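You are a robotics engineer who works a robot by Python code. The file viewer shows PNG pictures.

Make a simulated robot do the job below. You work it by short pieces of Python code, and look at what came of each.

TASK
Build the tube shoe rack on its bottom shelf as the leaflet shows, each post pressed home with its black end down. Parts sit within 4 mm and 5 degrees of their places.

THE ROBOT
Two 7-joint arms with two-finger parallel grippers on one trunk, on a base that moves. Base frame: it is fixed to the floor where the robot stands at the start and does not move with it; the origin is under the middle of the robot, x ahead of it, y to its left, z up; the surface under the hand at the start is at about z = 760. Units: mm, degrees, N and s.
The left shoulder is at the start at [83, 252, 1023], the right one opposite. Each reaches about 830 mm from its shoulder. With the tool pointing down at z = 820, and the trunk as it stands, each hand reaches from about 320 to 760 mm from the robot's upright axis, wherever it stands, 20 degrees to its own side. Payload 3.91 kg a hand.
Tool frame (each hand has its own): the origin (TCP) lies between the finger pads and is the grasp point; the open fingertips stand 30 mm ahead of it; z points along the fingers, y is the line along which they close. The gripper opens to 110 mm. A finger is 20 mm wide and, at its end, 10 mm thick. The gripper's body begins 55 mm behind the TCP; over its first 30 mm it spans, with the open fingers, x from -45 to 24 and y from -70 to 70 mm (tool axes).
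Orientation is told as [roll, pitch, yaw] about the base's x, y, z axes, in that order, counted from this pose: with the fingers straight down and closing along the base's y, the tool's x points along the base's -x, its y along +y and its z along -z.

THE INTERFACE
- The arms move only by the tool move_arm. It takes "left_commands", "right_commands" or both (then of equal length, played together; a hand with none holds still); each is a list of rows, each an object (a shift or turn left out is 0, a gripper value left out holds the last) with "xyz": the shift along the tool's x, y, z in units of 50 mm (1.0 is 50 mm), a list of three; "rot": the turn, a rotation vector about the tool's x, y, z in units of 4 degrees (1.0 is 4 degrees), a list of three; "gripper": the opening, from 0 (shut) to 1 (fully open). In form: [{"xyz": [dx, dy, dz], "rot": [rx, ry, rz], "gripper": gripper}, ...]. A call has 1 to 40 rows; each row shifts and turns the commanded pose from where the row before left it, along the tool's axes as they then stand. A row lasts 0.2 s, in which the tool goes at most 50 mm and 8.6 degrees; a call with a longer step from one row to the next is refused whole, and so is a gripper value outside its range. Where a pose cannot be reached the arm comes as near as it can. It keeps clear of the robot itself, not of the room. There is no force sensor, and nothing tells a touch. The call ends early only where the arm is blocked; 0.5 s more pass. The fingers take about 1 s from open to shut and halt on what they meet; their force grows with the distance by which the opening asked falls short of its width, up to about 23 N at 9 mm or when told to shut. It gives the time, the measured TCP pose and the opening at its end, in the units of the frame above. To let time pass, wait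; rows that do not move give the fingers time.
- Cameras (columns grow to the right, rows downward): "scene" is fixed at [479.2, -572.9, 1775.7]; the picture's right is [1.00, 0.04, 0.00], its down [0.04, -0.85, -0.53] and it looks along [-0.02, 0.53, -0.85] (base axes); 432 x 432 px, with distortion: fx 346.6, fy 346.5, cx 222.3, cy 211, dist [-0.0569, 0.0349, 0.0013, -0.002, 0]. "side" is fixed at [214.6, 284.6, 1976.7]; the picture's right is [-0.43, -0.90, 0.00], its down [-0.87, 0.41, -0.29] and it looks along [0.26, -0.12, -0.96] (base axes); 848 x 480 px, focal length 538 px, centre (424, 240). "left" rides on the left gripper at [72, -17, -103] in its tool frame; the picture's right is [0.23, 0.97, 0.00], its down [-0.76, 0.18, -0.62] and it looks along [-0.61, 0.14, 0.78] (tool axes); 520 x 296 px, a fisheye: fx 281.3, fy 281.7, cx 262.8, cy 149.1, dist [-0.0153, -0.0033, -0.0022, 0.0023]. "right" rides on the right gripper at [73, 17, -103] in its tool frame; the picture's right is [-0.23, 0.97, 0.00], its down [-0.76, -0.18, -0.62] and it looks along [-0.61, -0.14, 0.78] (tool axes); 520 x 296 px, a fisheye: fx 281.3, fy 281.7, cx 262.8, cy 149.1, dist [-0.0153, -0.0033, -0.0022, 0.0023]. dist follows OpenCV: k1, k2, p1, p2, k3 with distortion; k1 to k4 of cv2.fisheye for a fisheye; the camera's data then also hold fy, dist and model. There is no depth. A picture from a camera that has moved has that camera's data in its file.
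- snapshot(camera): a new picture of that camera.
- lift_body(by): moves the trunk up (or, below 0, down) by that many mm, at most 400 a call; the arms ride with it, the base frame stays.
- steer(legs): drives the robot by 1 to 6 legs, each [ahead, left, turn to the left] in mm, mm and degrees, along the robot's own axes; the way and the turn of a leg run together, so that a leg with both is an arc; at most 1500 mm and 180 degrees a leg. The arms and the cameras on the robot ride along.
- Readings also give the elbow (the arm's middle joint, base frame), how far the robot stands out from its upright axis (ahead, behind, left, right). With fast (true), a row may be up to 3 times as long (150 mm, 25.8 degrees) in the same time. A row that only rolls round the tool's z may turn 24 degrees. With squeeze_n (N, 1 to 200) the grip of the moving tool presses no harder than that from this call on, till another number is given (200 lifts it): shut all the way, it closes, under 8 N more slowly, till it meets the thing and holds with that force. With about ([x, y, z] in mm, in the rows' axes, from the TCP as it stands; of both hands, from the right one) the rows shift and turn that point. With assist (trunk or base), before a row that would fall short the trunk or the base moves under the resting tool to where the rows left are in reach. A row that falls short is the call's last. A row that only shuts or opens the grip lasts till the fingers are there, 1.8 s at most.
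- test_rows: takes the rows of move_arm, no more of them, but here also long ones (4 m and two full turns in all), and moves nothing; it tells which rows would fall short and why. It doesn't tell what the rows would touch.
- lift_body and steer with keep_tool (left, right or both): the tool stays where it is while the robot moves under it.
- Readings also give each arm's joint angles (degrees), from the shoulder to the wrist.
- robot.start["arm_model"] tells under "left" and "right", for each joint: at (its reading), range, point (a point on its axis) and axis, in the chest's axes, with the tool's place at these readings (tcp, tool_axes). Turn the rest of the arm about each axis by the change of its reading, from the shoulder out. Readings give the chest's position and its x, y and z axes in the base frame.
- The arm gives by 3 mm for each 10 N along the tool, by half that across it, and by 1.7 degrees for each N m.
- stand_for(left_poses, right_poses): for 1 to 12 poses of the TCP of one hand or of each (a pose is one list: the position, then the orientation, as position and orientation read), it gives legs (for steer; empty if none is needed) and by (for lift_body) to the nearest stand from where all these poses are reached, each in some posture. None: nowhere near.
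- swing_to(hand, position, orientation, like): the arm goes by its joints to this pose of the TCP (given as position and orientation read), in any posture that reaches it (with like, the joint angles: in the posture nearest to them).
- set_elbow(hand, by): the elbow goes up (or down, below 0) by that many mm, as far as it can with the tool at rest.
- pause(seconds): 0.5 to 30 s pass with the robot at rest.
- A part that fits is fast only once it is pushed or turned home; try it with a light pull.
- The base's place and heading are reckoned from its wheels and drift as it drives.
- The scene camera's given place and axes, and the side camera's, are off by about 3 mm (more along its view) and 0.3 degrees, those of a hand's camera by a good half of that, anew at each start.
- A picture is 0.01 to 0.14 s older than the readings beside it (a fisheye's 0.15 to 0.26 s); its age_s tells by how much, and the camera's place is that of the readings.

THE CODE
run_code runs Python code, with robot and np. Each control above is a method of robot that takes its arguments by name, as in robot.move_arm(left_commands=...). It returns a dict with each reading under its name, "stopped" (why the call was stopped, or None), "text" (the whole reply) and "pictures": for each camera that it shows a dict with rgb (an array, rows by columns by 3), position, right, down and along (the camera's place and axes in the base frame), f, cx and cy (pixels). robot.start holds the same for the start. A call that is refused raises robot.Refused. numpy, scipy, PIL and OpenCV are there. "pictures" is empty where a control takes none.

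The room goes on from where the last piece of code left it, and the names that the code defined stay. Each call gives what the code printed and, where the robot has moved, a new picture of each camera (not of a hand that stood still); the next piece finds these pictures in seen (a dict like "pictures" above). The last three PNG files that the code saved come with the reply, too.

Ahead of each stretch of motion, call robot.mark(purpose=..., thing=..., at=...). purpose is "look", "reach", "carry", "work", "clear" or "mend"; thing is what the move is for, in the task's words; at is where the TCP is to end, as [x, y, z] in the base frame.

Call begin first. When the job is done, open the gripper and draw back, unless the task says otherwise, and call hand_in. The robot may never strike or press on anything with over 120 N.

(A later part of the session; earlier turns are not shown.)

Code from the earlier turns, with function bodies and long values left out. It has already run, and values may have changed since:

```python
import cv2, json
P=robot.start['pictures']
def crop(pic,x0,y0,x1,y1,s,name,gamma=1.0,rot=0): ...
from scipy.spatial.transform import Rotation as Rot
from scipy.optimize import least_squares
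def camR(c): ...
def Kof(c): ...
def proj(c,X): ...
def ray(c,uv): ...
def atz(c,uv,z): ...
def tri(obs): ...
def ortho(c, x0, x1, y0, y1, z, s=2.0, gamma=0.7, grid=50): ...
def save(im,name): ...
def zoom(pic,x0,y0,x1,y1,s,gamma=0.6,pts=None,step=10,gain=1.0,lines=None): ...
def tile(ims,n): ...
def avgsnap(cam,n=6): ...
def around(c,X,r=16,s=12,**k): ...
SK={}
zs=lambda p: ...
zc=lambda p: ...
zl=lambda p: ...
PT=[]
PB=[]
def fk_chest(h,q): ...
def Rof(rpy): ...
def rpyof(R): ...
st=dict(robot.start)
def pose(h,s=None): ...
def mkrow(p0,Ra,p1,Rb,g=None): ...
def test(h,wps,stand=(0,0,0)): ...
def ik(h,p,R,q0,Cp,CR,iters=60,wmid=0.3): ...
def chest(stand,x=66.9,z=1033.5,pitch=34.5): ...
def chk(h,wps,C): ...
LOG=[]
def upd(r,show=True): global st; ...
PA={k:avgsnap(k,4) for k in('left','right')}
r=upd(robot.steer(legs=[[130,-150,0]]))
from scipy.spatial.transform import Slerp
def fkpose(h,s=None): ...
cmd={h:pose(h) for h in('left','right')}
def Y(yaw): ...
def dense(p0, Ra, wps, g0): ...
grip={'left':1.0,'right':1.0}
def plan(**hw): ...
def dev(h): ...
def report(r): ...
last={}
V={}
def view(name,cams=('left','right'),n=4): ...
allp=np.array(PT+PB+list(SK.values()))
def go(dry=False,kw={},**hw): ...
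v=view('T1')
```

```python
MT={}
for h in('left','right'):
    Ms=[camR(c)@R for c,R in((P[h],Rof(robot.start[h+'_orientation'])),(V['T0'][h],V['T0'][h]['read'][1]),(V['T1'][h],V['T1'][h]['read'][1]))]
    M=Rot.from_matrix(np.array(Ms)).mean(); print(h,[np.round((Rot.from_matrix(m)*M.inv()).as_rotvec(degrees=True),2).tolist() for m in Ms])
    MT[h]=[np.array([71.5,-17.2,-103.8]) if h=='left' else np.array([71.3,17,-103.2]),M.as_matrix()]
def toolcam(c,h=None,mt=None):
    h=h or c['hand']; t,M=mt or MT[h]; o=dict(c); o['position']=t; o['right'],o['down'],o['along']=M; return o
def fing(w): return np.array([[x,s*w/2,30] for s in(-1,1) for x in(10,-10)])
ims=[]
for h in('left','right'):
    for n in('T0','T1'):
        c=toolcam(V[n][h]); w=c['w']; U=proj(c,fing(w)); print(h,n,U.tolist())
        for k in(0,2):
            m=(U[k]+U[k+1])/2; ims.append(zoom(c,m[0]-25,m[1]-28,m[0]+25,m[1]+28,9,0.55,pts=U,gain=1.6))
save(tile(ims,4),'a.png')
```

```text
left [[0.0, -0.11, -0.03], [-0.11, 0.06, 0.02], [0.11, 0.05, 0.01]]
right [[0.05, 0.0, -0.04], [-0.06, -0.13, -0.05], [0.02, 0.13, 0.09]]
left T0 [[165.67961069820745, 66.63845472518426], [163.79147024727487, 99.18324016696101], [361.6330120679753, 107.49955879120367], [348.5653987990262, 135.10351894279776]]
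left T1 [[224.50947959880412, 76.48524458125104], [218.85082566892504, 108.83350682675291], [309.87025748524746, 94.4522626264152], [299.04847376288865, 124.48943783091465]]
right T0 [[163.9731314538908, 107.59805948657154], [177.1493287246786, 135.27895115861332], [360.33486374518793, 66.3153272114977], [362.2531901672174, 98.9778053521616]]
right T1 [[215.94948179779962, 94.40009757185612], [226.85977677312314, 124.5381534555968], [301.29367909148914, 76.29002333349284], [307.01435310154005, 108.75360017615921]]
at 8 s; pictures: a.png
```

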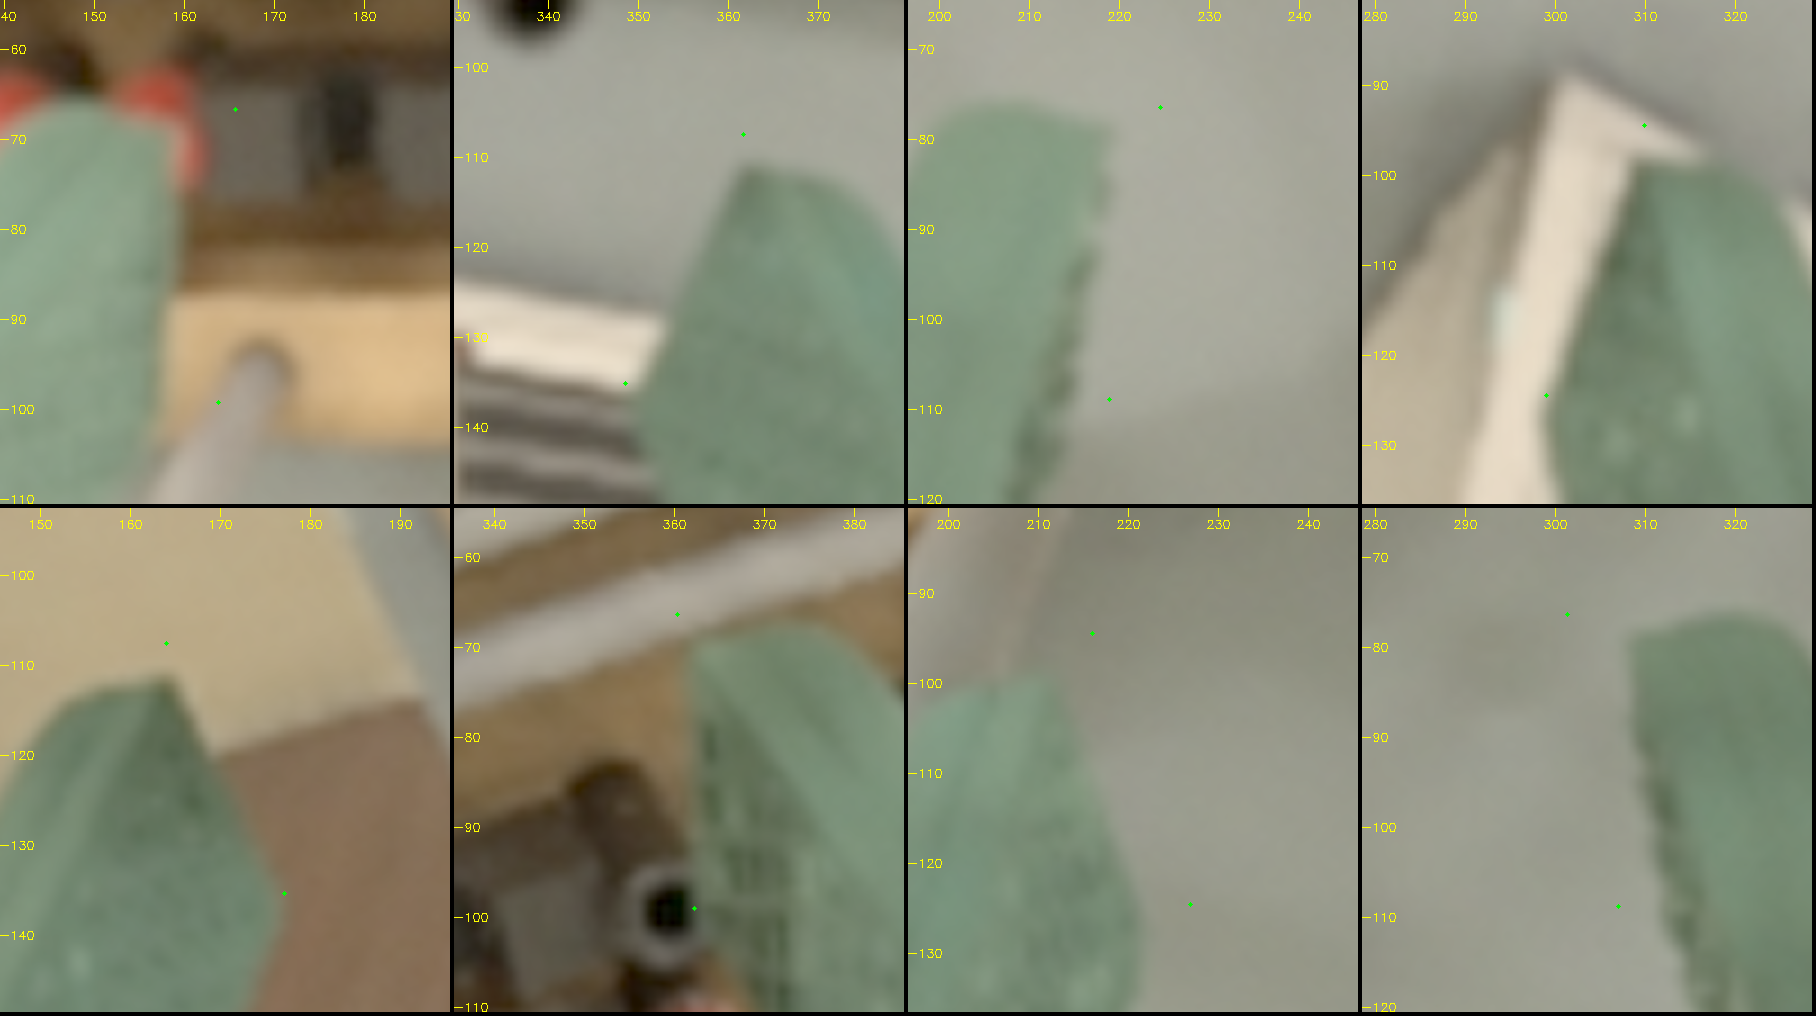

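```python
for k in range(2):
    s=robot.snapshot(camera='right'); print(s['text'],s['taken'],s['pictures']['right']['age_s'],s['pictures']['right']['position'])
v=view('T1b')
print([np.abs(V['T1'][h]['rgb']-v[h]['rgb']).max() for h in v])
ims=[]
for h in('left','right'):
    for n in('T1','T1b'):
        c=toolcam(V[n][h]); w=c['w']; U=proj(c,fing(w))
        for k in(0,2):
            m=(U[k]+U[k+1])/2; ims.append(zoom(c,m[0]-25,m[1]-28,m[0]+25,m[1]+28,9,0.55,pts=U,gain=1.6))
save(tile(ims,4),'a.png')
```

```text
taken  0.238 [ 651.9 -146.5 1087.4]
taken  0.238 [ 651.9 -146.5 1087.4]
[np.float32(5.0), np.float32(7.75)]
at 8 s; pictures: a.png
```

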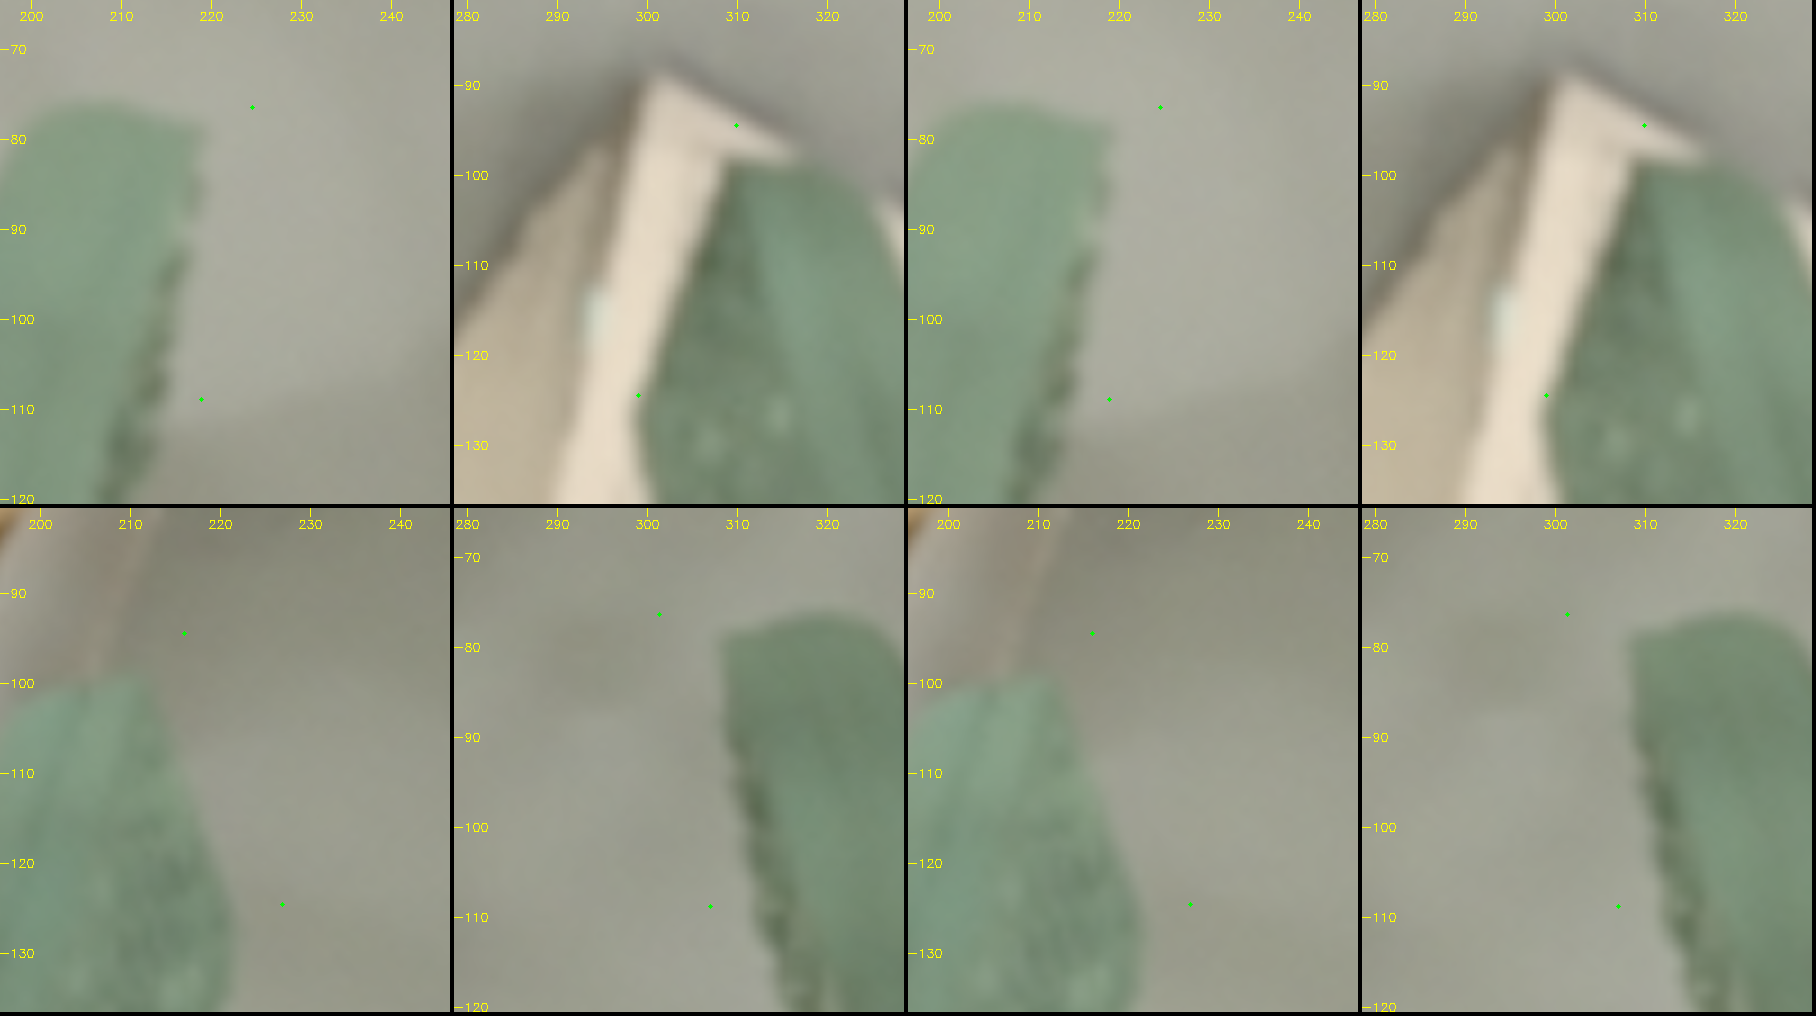

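```python
r=upd(robot.pause(seconds=0.5),False); report(r)
v=view('T1b')
print([np.abs(V['T1'][h]['rgb']-v[h]['rgb']).max() for h in v])
ims=[]
for h in('left','right'):
    for n in('T1','T1b'):
        c=toolcam(V[n][h]); w=c['w']; U=proj(c,fing(w))
        for k in(0,2):
            m=(U[k]+U[k+1])/2; ims.append(zoom(c,m[0]-25,m[1]-28,m[0]+25,m[1]+28,9,0.55,pts=U,gain=1.6))
    g=lambda n:cv2.cvtColor(V[n][h]['rgb'],cv2.COLOR_RGB2GRAY)[0:70,150:380]
    print(h,cv2.phaseCorrelate(g('T1'),g('T1b')))
save(tile(ims,4),'a.png')
```

```text
t 8.2 stopped None
  l cmd [679.  66. 985.] dev [0.6 0.7 2.5] fkdev [ 0.7 -1.6  1.8] rot [0.03, 0.22, -0.0] grip 46.3 q [120, 39, -90, 91, -87, 93, -108]
  r cmd [ 722. -170.  985.] dev [-0.5 -0.6 -1.1] fkdev [ 0.4 -0.3  0. ] rot [-0.13, -0.29, 0.1] grip 46.1 q [117, 6, -86, 62, -91, 94, -119]
[np.float32(26.25), np.float32(116.5)]
left ((-0.06810378090918334, -0.28175859761631017), 0.8773353148389745)
right ((-0.29753293807225134, -0.7015704065504593), 0.9031578871938918)
at 8 s; pictures: scene, side, a.png
```

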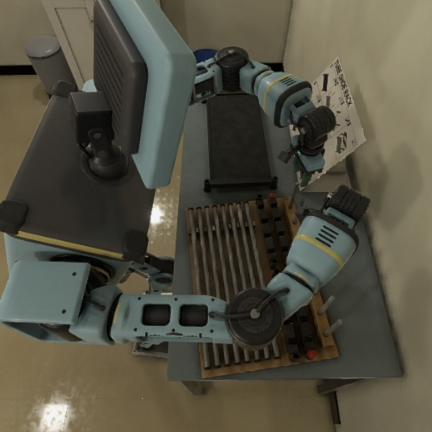

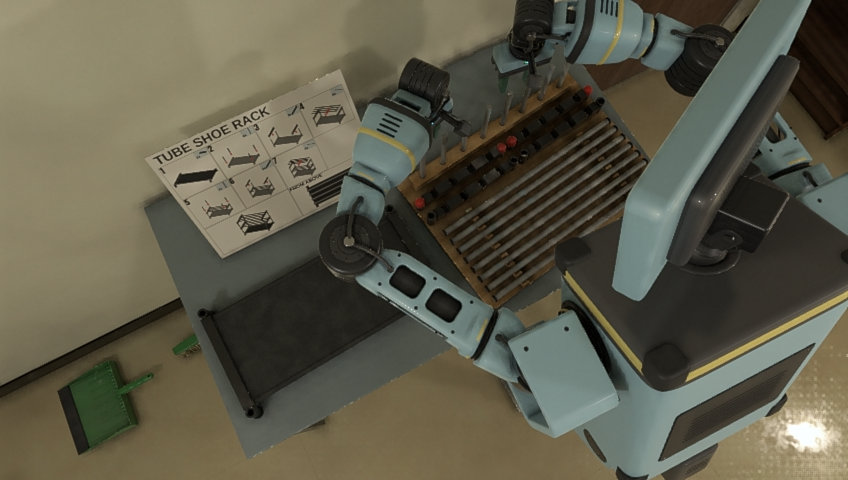

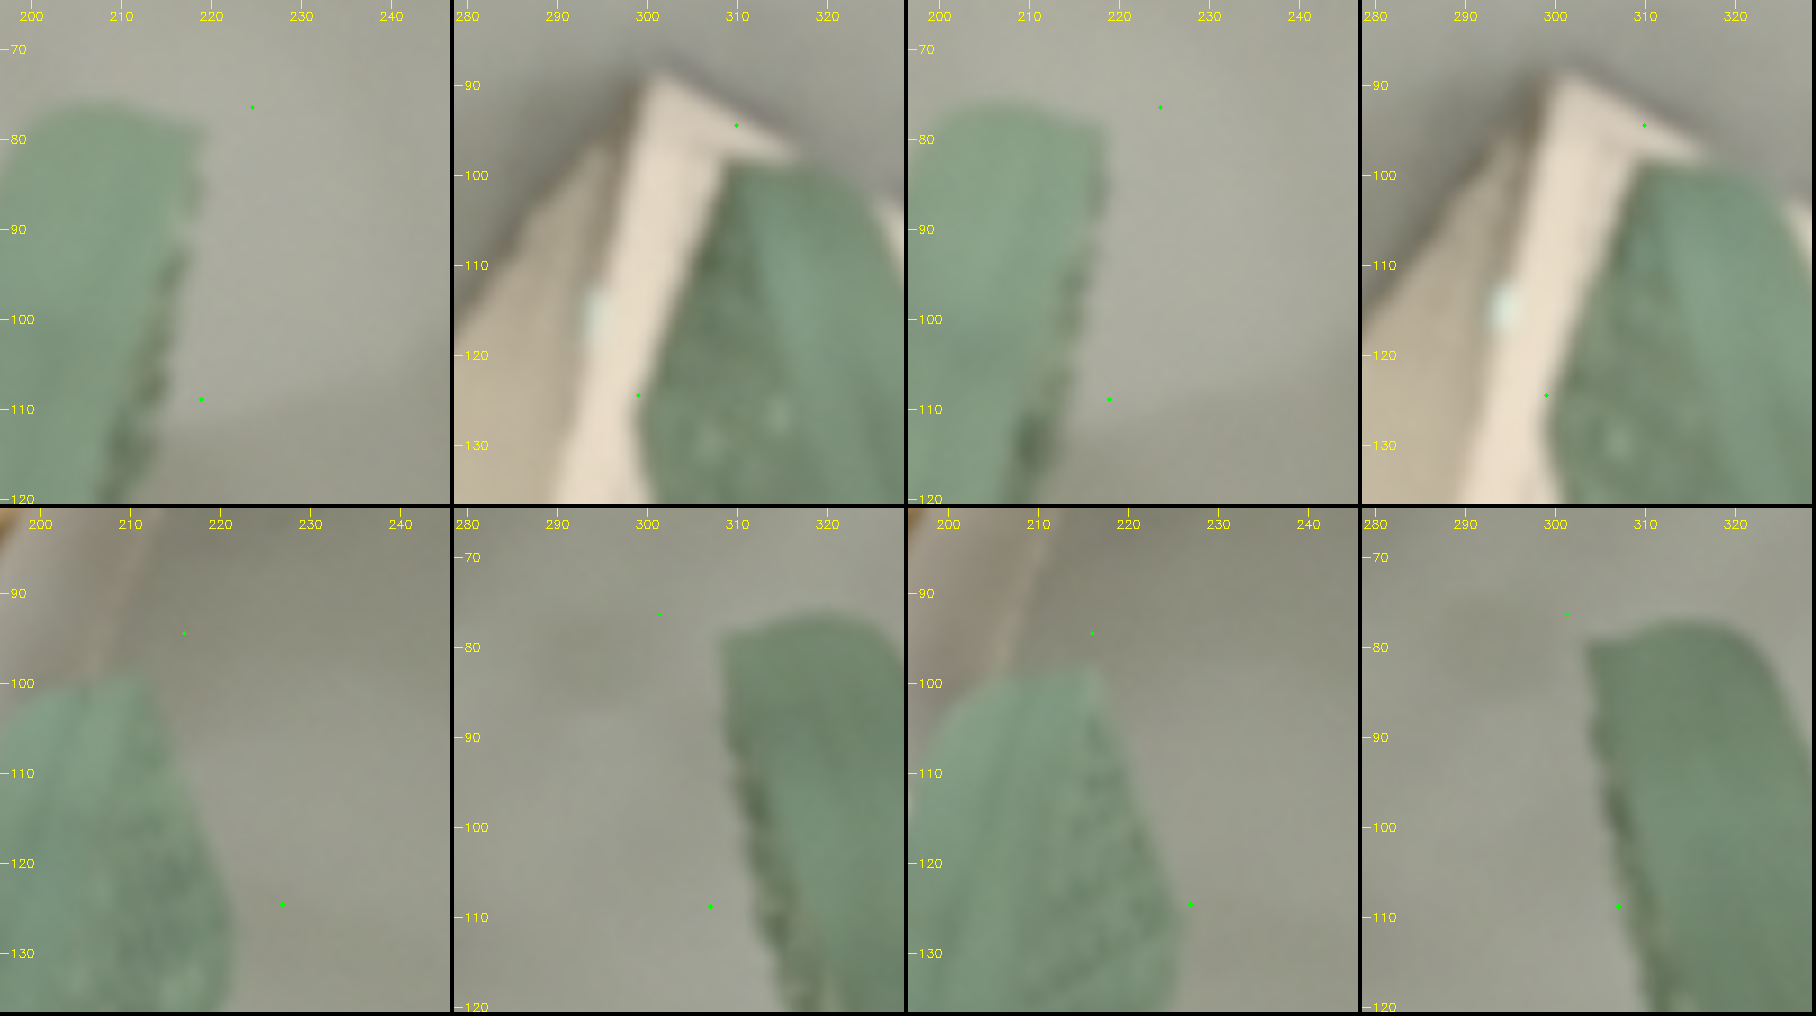

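```python
FO={'left':[([10,-55.05,30],(159.3,68.3)),([10,55.05,30],(361.7,110.8)),([10,-23.15,30],(218.8,78.5)),([10,23.15,30],(308.9,98.6)),([-10,55.05,30],(349.3,138.5)),([-10,23.15,30],(298.5,127.5))],
'right':[([10,-54.95,30],(164.6,111.2)),([10,54.95,30],(361.8,69.8)),([10,-23.05,30],(216.6,97.8)),([10,23.05,30],(303.3,79.3)),([-10,-54.95,30],(176.8,138)),([-10,-23.05,30],(226,127))]}
MT0={h:[MT[h][0].copy(),MT[h][1].copy()] for h in MT}
for h in FO:
    X=np.array([a for a,b in FO[h]],float); U=np.array([b for a,b in FO[h]])
    def f(x):
        Xs=X.copy(); Xs[:,1]+=np.sign(X[:,1])*x[3]; Xs[:,0]*=x[4]/10
        return (proj(toolcam(V['T1b'][h],mt=(x[:3],MT[h][1])),Xs)-U).ravel()
    s=least_squares(f,np.r_[MT[h][0],0,10]); print(h,s.x,np.round(s.fun,1))
v=V['T1b']
save(tile([zoom(v['left'],240,15,290,100,10,0.6,gain=1.5),zoom(v['right'],240,15,290,100,10,0.6,gain=1.5)],2),'a.png')
```

```text
left [  71.5  -15.5 -100.2    0.8    9.8] [-0.2  0.7  0.4 -0.   0.   0.4  0.4 -0.9 -0.4 -0.3 -0.1  0.1]
right [  73.    17.  -102.9    0.6    9.7] [-0.3 -0.2  0.1 -0.1 -0.6  0.2 -0.1  0.4  0.3 -0.4  0.6  0. ]
at 8 s; pictures: a.png
```

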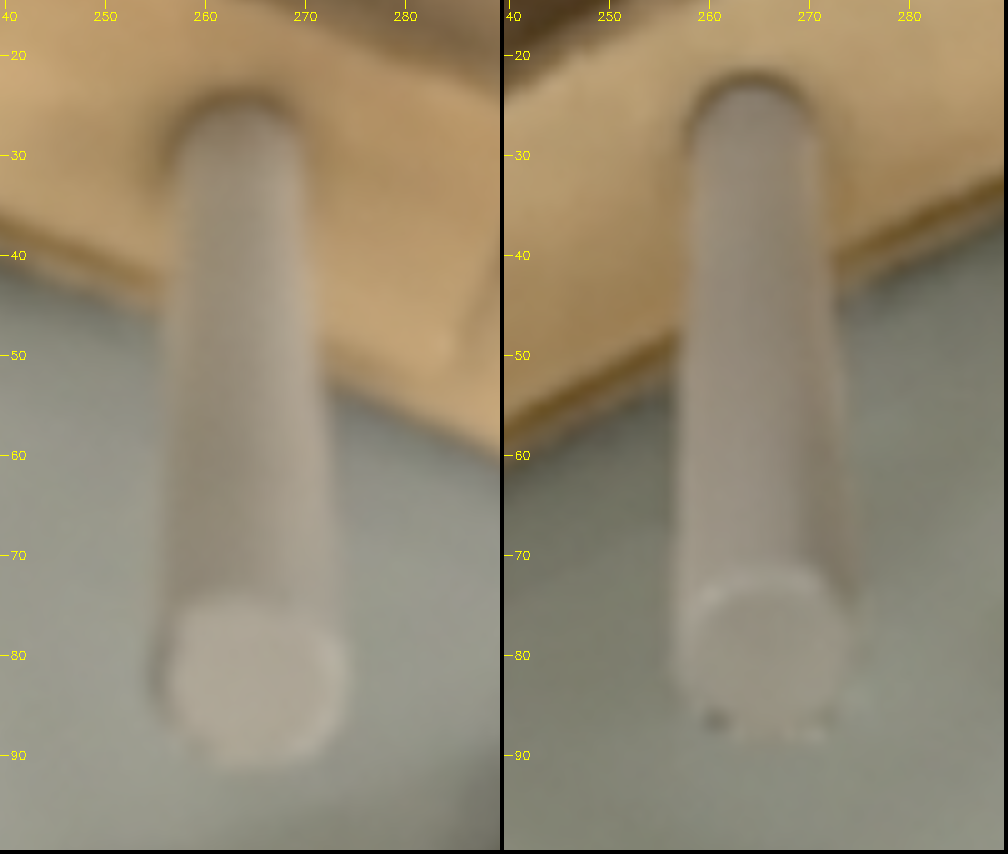

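```python
MT['left'][0]=np.array([71.2,-15.6,-101.0]); MT['right'][0]=np.array([72.4,17.0,-103.5])
def raw(c):
    h=c['hand']; t0,M0=MT0[h]; Rc=camR(c).T@M0; Rm=Rot.from_matrix(np.array([Rc,c['read'][1]])).mean().as_matrix()
    pc=c['position']-Rm@t0
    return 0.42*pc+0.42*c['read'][0]+0.16*c['fk'][0],Rm
SAMP={'left':[],'right':[]}
def offs(h):
    if not SAMP[h]: return np.zeros(3),np.zeros(3)
    return np.mean([s[0] for s in SAMP[h]],0),np.mean([s[1] for s in SAMP[h]],0)
def addsamp(c):
    p,R=raw(c); SAMP[c['hand']].append((p-c['cmd'][0],Rot.from_matrix(R@c['cmd'][1].T).as_rotvec(degrees=True)))
def best(c,free=True):
    h=c['hand']; p,R=raw(c)
    if free:
        o,a=c.get('off') or offs(h); p=0.4*p+0.6*(c['cmd'][0]+o)
        Rk=Rot.from_rotvec(a,degrees=True).as_matrix()@c['cmd'][1]
        R=Rot.from_matrix(np.array([R,Rk])).mean([0.7,0.3]).as_matrix()
    t,M=MT[h]; o=dict(c); o['position']=p+R@t; o['right'],o['down'],o['along']=M@R.T; o['tcp']=(p,R); return o
def view(name,cams=('left','right'),n=4,wait=True,free=True):
    if wait: upd(robot.pause(seconds=0.5),False)
    o={}
    for c in cams:
        p=avgsnap(c,n)
        if c in('left','right'):
            p['cmd']=cmd[c]; p['read']=pose(c); p['fk']=fkpose(c); p['w']=st[c+'_grip_width']; p['hand']=c
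            if free is True or (free and c in free): addsamp(p)
            p['off']=offs(c); q,R=raw(p); print(name,c,'raw-cmd',q-cmd[c][0],np.round(Rot.from_matrix(R@cmd[c][1].T).as_rotvec(degrees=True),2).tolist(),'off',p['off'][0],np.round(p['off'][1],2).tolist())
        o[c]=p
    V[name]=o; return o
for h in SAMP:
    for n in('T0','T1b'): addsamp(V[n][h])
    print(h,SAMP[h])
cl,cr=best(V['T1b']['left']),best(V['T1b']['right'])
print('left top',atz(cl,[264.4,82.5],926),'base',atz(cl,[263.2,30],791.5),'tcp',cl['tcp'][0])
print('right top',atz(cr,[265.7,80],926),'base',atz(cr,[264.5,28.5],791.5),'tcp',cr['tcp'][0])
c0=best(V['T0']['left'])
print('tri top0',tri([(cl,[264.4,82.5]),(c0,zl((953,512)))]),'top1',tri([(cl,[173.2,50.7]),(c0,zl((796,506)))]))
print('tri FR',tri([(cl,[371.2,54.8]),(c0,zl((1185,325))),(best(V['T0']['right']),zl((1791,281)))]))
```

```text
left [(array([-0.3,  0.2,  0.6]), array([-0.,  0., -0.])), (array([0.1, 0.1, 2.1]), array([ 0. ,  0.2, -0. ]))]
right [(array([ 0.1, -0.9,  0.1]), array([0.1, 0. , 0. ])), (array([-0.1, -0.3, -0.6]), array([-0.2, -0.3,  0.1]))]
left top [[679.7  69.1 926. ]] base [[679.5  68.7 791.5]] tcp [679.   66.1 986.6]
right top [[ 722.3 -168.7  926. ]] base [[ 722.7 -169.   791.5]] tcp [ 722.  -170.5  984.6]
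tri top0 (array([681.2,  69.4, 921.6]), [array([-1. , -0.9]), array([0.6, 0.3])]) top1 (array([693.4,   8.7, 919.5]), [array([-0.1, -0. ]), array([ 0., -0.])])
tri FR (array([631.1, 176.3, 804.2]), [array([-1.7, -0.5]), array([ 0.6, -0.1]), array([0.5, 0. ])])
at 8 s; pictures: none, as the robot has not moved
```

```python
def setgrip(kw={},**hg):
    r=upd(robot.move_arm(**{h+'_commands':[{'gripper':float(g)}] for h,g in hg.items()},**kw),False)
    grip.update(hg); last.clear(); last.update(r); report(r); return r
go(left=[dict(p=[680,68.7,960],v=150),dict(p=[680,68.7,882],v=150,g=0.3)],right=[dict(p=[722.5,-168.3,960],v=150),dict(p=[722.5,-168.3,884],v=150,g=0.3)])
setgrip(left=0,right=0)
v=view('T2',free=False)
save(tile([zoom(v['left'],180,0,340,200,5,0.6,gain=1.5),zoom(v['right'],180,0,340,200,5,0.6,gain=1.5)],2),'a.png')
```

```text
t 10.2 stopped None
  l cmd [680.   68.7 882. ] dev [-0.5  0.   0.4] fkdev [-0.3 -0.5  2. ] rot [0.13, -0.06, -0.1] grip 33.0 q [112, 39, -95, 90, -94, 82, -108]
  r cmd [ 722.5 -168.3  884. ] dev [ 0.3 -0.6 -0.6] fkdev [-0.3 -1.4  0.5] rot [0.1, -0.01, -0.0] grip 34.1 q [109, 6, -90, 60, -96, 86, -120]
t 11.0 stopped None
  l cmd [680.   68.7 882. ] dev [-0.5  0.2  0.4] fkdev [-0.3 -0.4  1.9] rot [0.13, -0.06, -0.1] grip 11.5 q [112, 39, -95, 90, -94, 82, -108]
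  r cmd [ 722.5 -168.3  884. ] dev [ 0.2 -0.2 -0.6] fkdev [-0.3 -1.1  1. ] rot [0.3, -0.03, 0.1] grip 11.6 q [109, 6, -90, 61, -96, 86, -120]
T2 left raw-cmd [-0.  -0.   0.8] [0.13, -0.13, -0.07] off [-0.1  0.2  1.4] [-0.0, 0.1, -0.01]
T2 right raw-cmd [-0.3 -1.  -0.2] [0.31, -0.04, 0.09] off [ 0.  -0.6 -0.2] [-0.06, -0.13, 0.05]
at 12 s; pictures: scene, right, left, side, a.png
```

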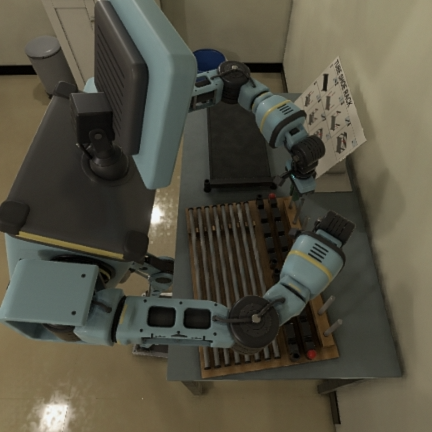

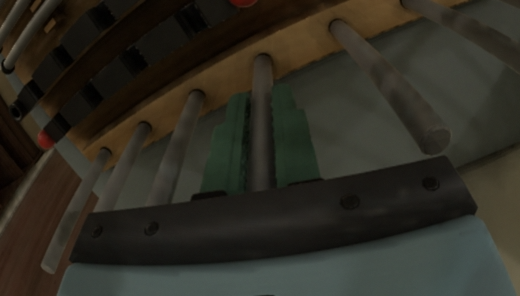

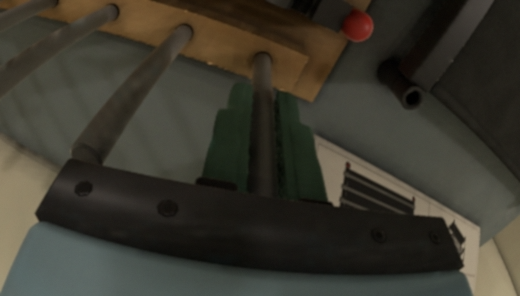

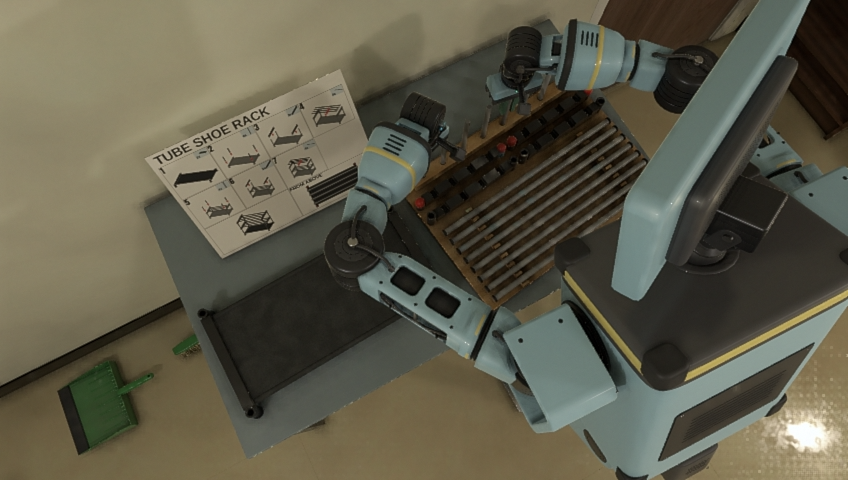

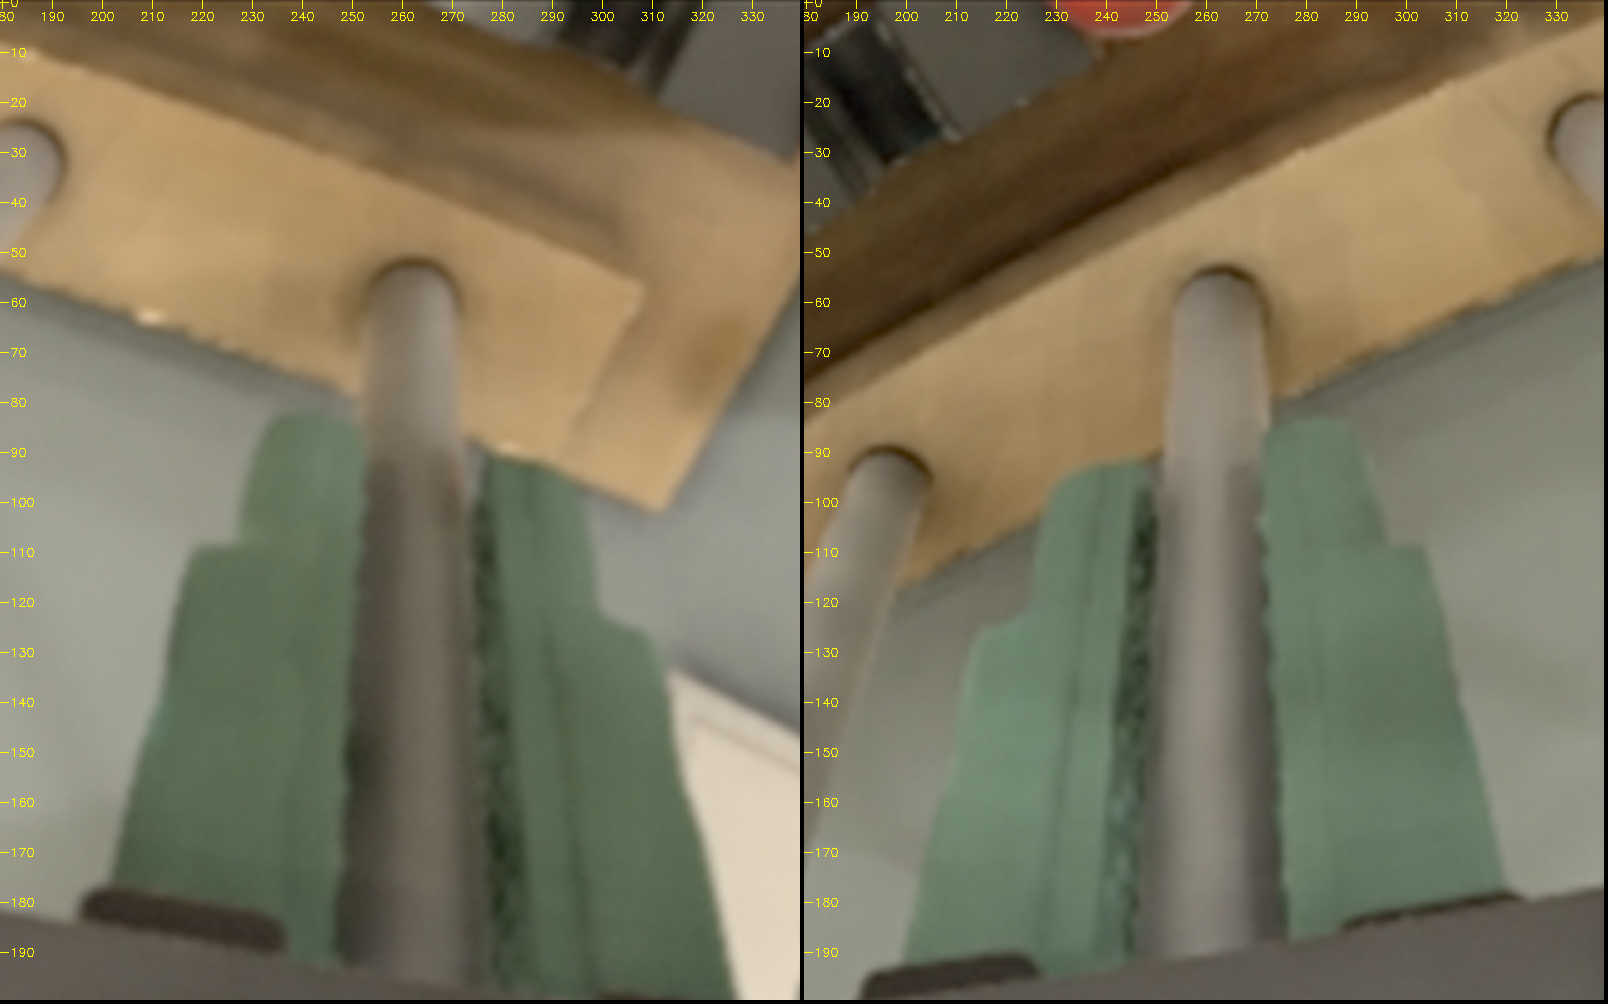

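```python
robot.mark(purpose='carry',thing='posts',at=[586,644,900])
go(left=[dict(p=[680,68.7,915],v=80),dict(p=[680,68.7,965],v=150,r=35),dict(p=[603,138,965],v=200)],
   right=[dict(p=[722.5,-168.3,917],v=80),dict(p=[722.5,-168.3,967],v=150,r=30),dict(p=[665,-190,967],v=200,r=30),dict(p=[645,-325,967],v=200)])
v=view('T3',cams=('left','right','side','scene'))
save(tile([zoom(v['left'],225,10,305,110,8,0.6,gain=1.5),zoom(v['right'],225,10,305,110,8,0.6,gain=1.5)],2),'a.png')
tips={h:cmd[h][0]-[0,0,117] for h in cmd}
save(tile([around(v[c],tips[h],r=24,s=9) for h in tips for c in('side','scene','left','right')],4),'b.png')
```

```text
t 14.2 stopped None
  l cmd [603. 138. 965.] dev [ 0.1 -0.2  1.5] fkdev [ 1.  -0.9  0.3] rot [0.13, -0.06, -0.1] grip 11.5 q [121, 57, -92, 111, -87, 91, -106]
  r cmd [ 645. -325.  967.] dev [-0.2 -0.9 -0.9] fkdev [ 1.5 -0.4 -1.5] rot [0.2, -0.02, 0.1] grip 11.6 q [116, 38, -86, 99, -90, 93, -114]
T3 left raw-cmd [ 0.  -0.   1.3] [0.1, -0.02, -0.09] off [-0.1  0.1  1.3] [0.03, 0.06, -0.04]
T3 right raw-cmd [ 0.7 -0.6 -0.1] [0.16, -0.06, 0.11] off [ 0.3 -0.6 -0.2] [0.01, -0.11, 0.07]
at 15 s; pictures: scene, right, left, side, a.png, b.png
```

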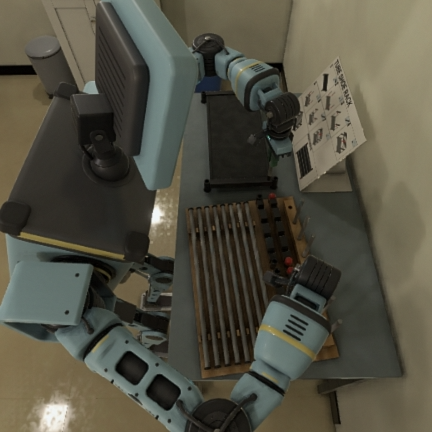

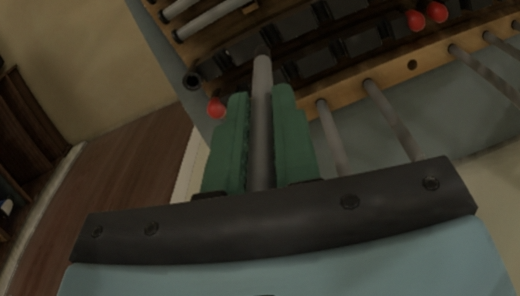

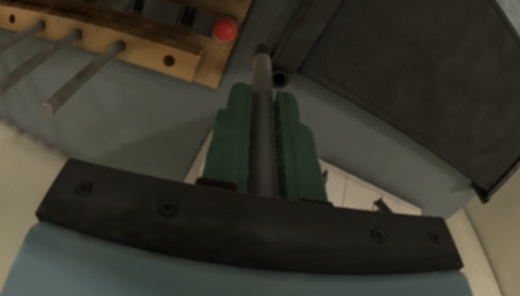

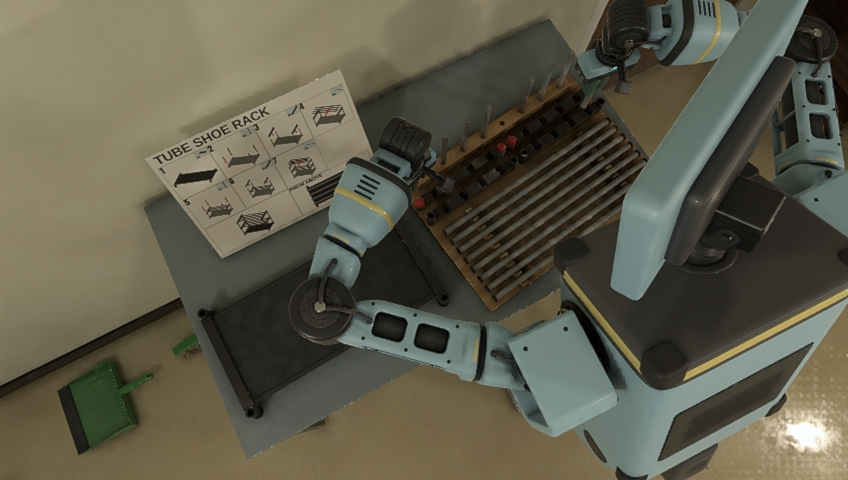

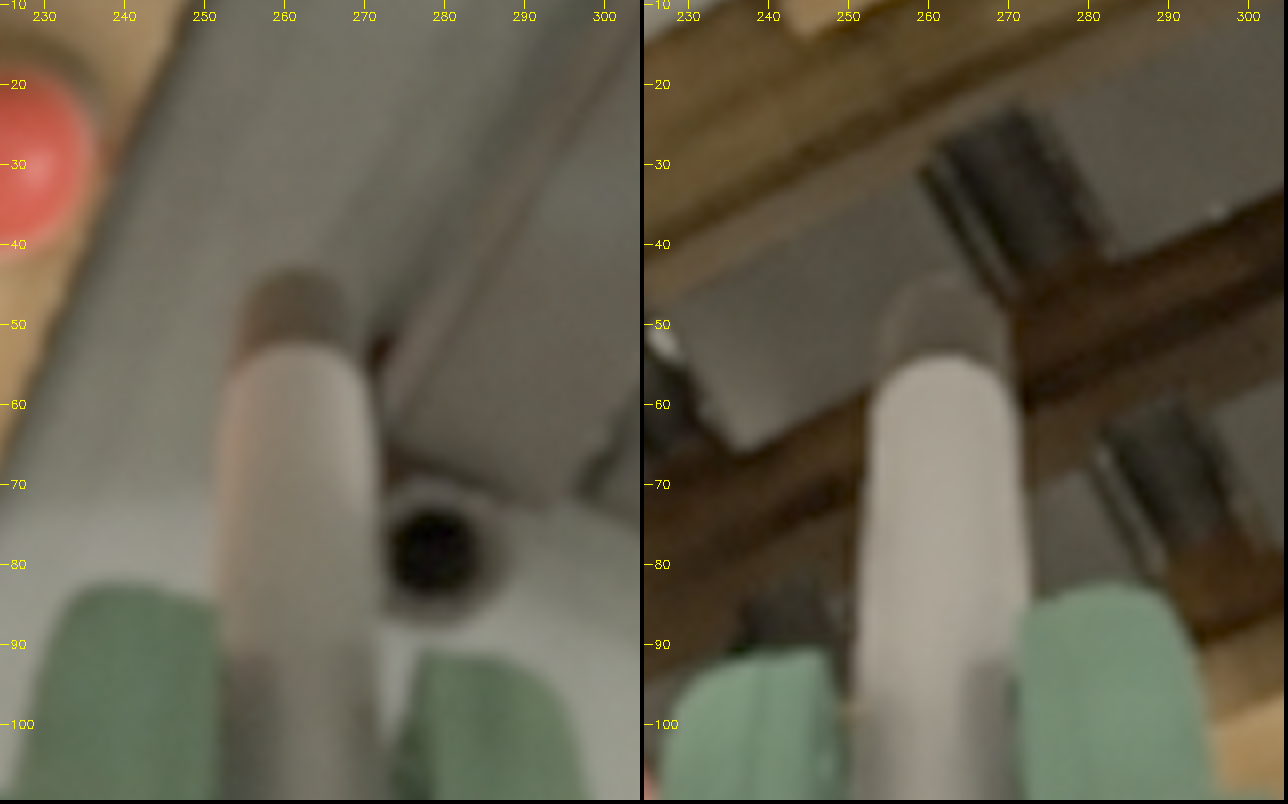

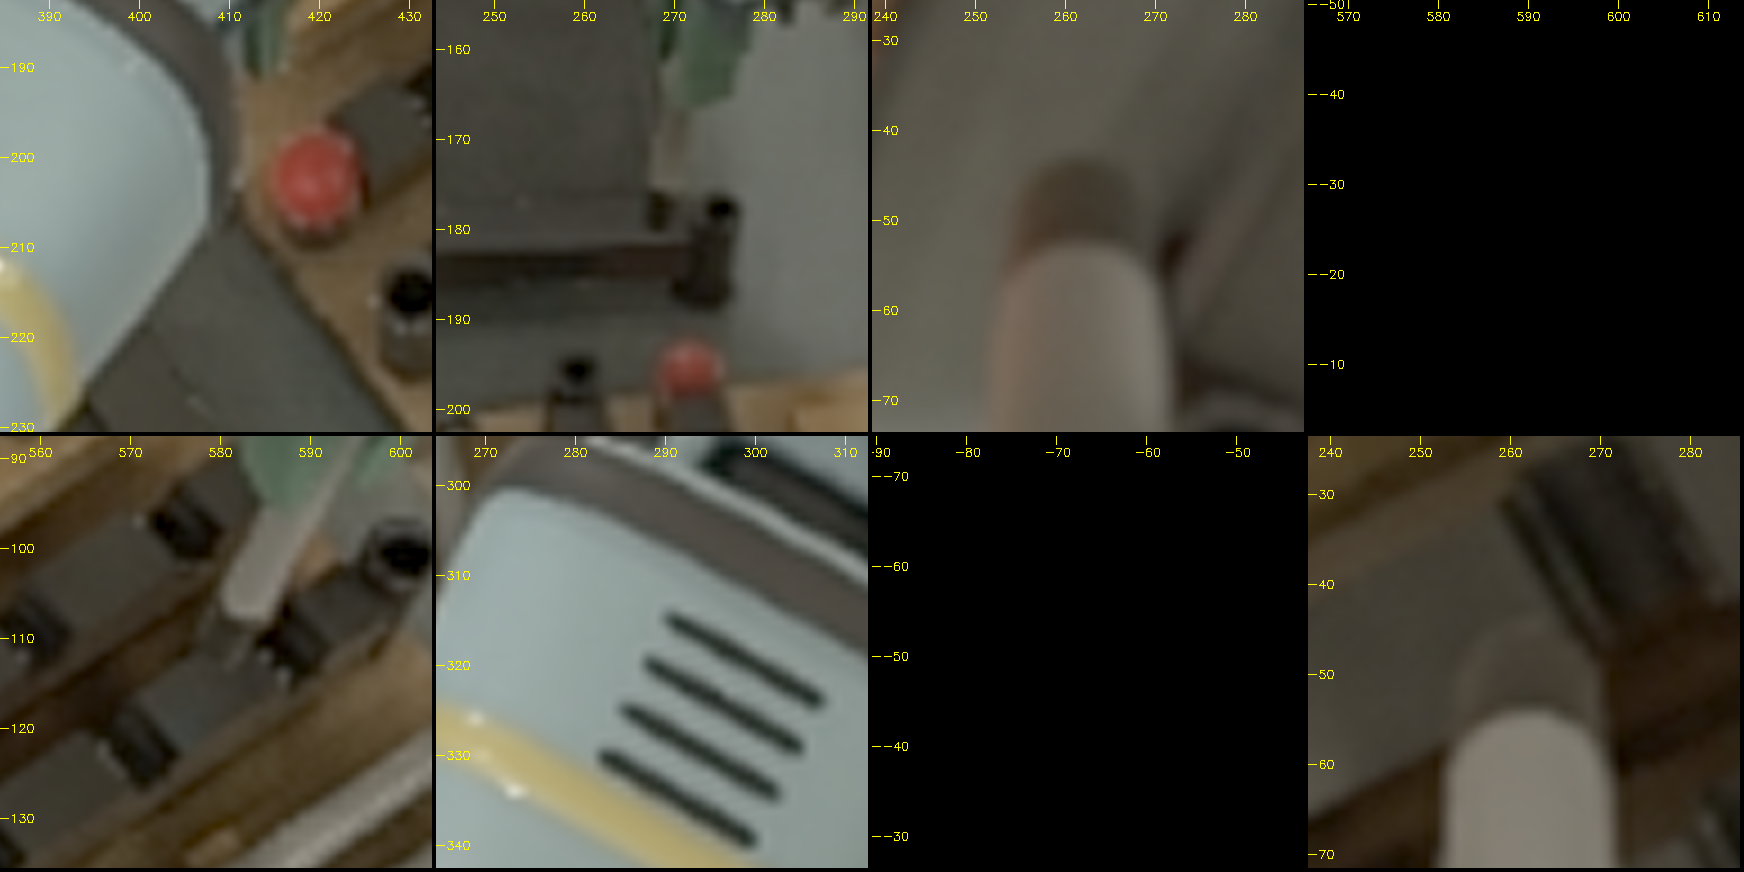

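```python
def circ(C,r,n=48,ax=None):
    a=np.linspace(0,2*np.pi,n); return np.array(C,float)+r*np.stack([np.cos(a),np.sin(a),0*a],1)
def darkblob(c,uv,R,frac=0.5,s=6):
    im=cv2.cvtColor(c['rgb'].astype(np.float32),cv2.COLOR_RGB2GRAY); R=int(np.ceil(R))
    for it in range(2):
        x0,y0=uv[0]-R,uv[1]-R; M=np.float32([[s,0,-x0*s],[0,s,-y0*s]])
        g=cv2.warpAffine(im,M,(2*R*s+1,2*R*s+1),flags=cv2.INTER_CUBIC,borderMode=cv2.BORDER_REPLICATE)
        yy,xx=np.mgrid[:g.shape[0],:g.shape[1]]; rr=np.hypot(xx-R*s,yy-R*s)/s
        gs=cv2.GaussianBlur(g,(0,0),s*R/6); k=np.argmin(np.where(rr<R*0.6,gs,1e9)); ky,kx=np.unravel_index(k,g.shape)
        lo=g[ky,kx]; hi=np.percentile(g[(rr>R*0.55)&(rr<R*0.8)],35)
        n,lab=cv2.connectedComponents((g<lo+frac*(hi-lo)).astype(np.uint8)); m=(lab==lab[ky,kx])&(rr<R*0.8)
        uv=np.array([xx[m].mean()/s+x0,yy[m].mean()/s+y0])
    return uv,np.sqrt(m.sum()/np.pi)/s
def inview(c,X,mg=8):
    u=proj(c,X)[0]; H,W=c['rgb'].shape[:2]
    return mg<u[0]<W-mg and mg<u[1]<H-mg and (np.array(X)-c['position'])@c['along']>0
def pxr(c,X,r): return r*c['f']/np.linalg.norm(np.array(X)-c['position'])
LM={'FR':[631,175,807],'mAL':[573,94,810],'mAR':[615,-142,810],'mBL':[621.5,-173,810],'mBR':[665,-408,810],'h0':[679.7,68.8,791],'h4':[722.6,-169,791],'FL':[586,642,807]}
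ims=[];OB=[]
for n in('T0','T1b','T2','T3'):
    for h in('left','right'):
        c=best(V[n][h])
        for k,X in LM.items():
            if k[0]=='h' and n!='T3': continue
            if not inview(c,X,6): continue
            u=proj(c,X)[0]
            if u[1]>165: continue
            R=pxr(c,X,11); uv,r=darkblob(c,u,R); OB.append((n,h,k,uv,r))
            im=zoom(c,u[0]-16,u[1]-16,u[0]+16,u[1]+16,7,0.5,pts=[uv],gain=1.5); cv2.putText(im,'%d %s %s %s r%.1f'%(len(OB)-1,n,h[0],k,r/pxr(c,X,1)),(5,215),0,0.5,(255,255,255),1); ims.append(im)
save(tile(ims,7),'a.png')
```

```text
at 15 s; pictures: a.png
```

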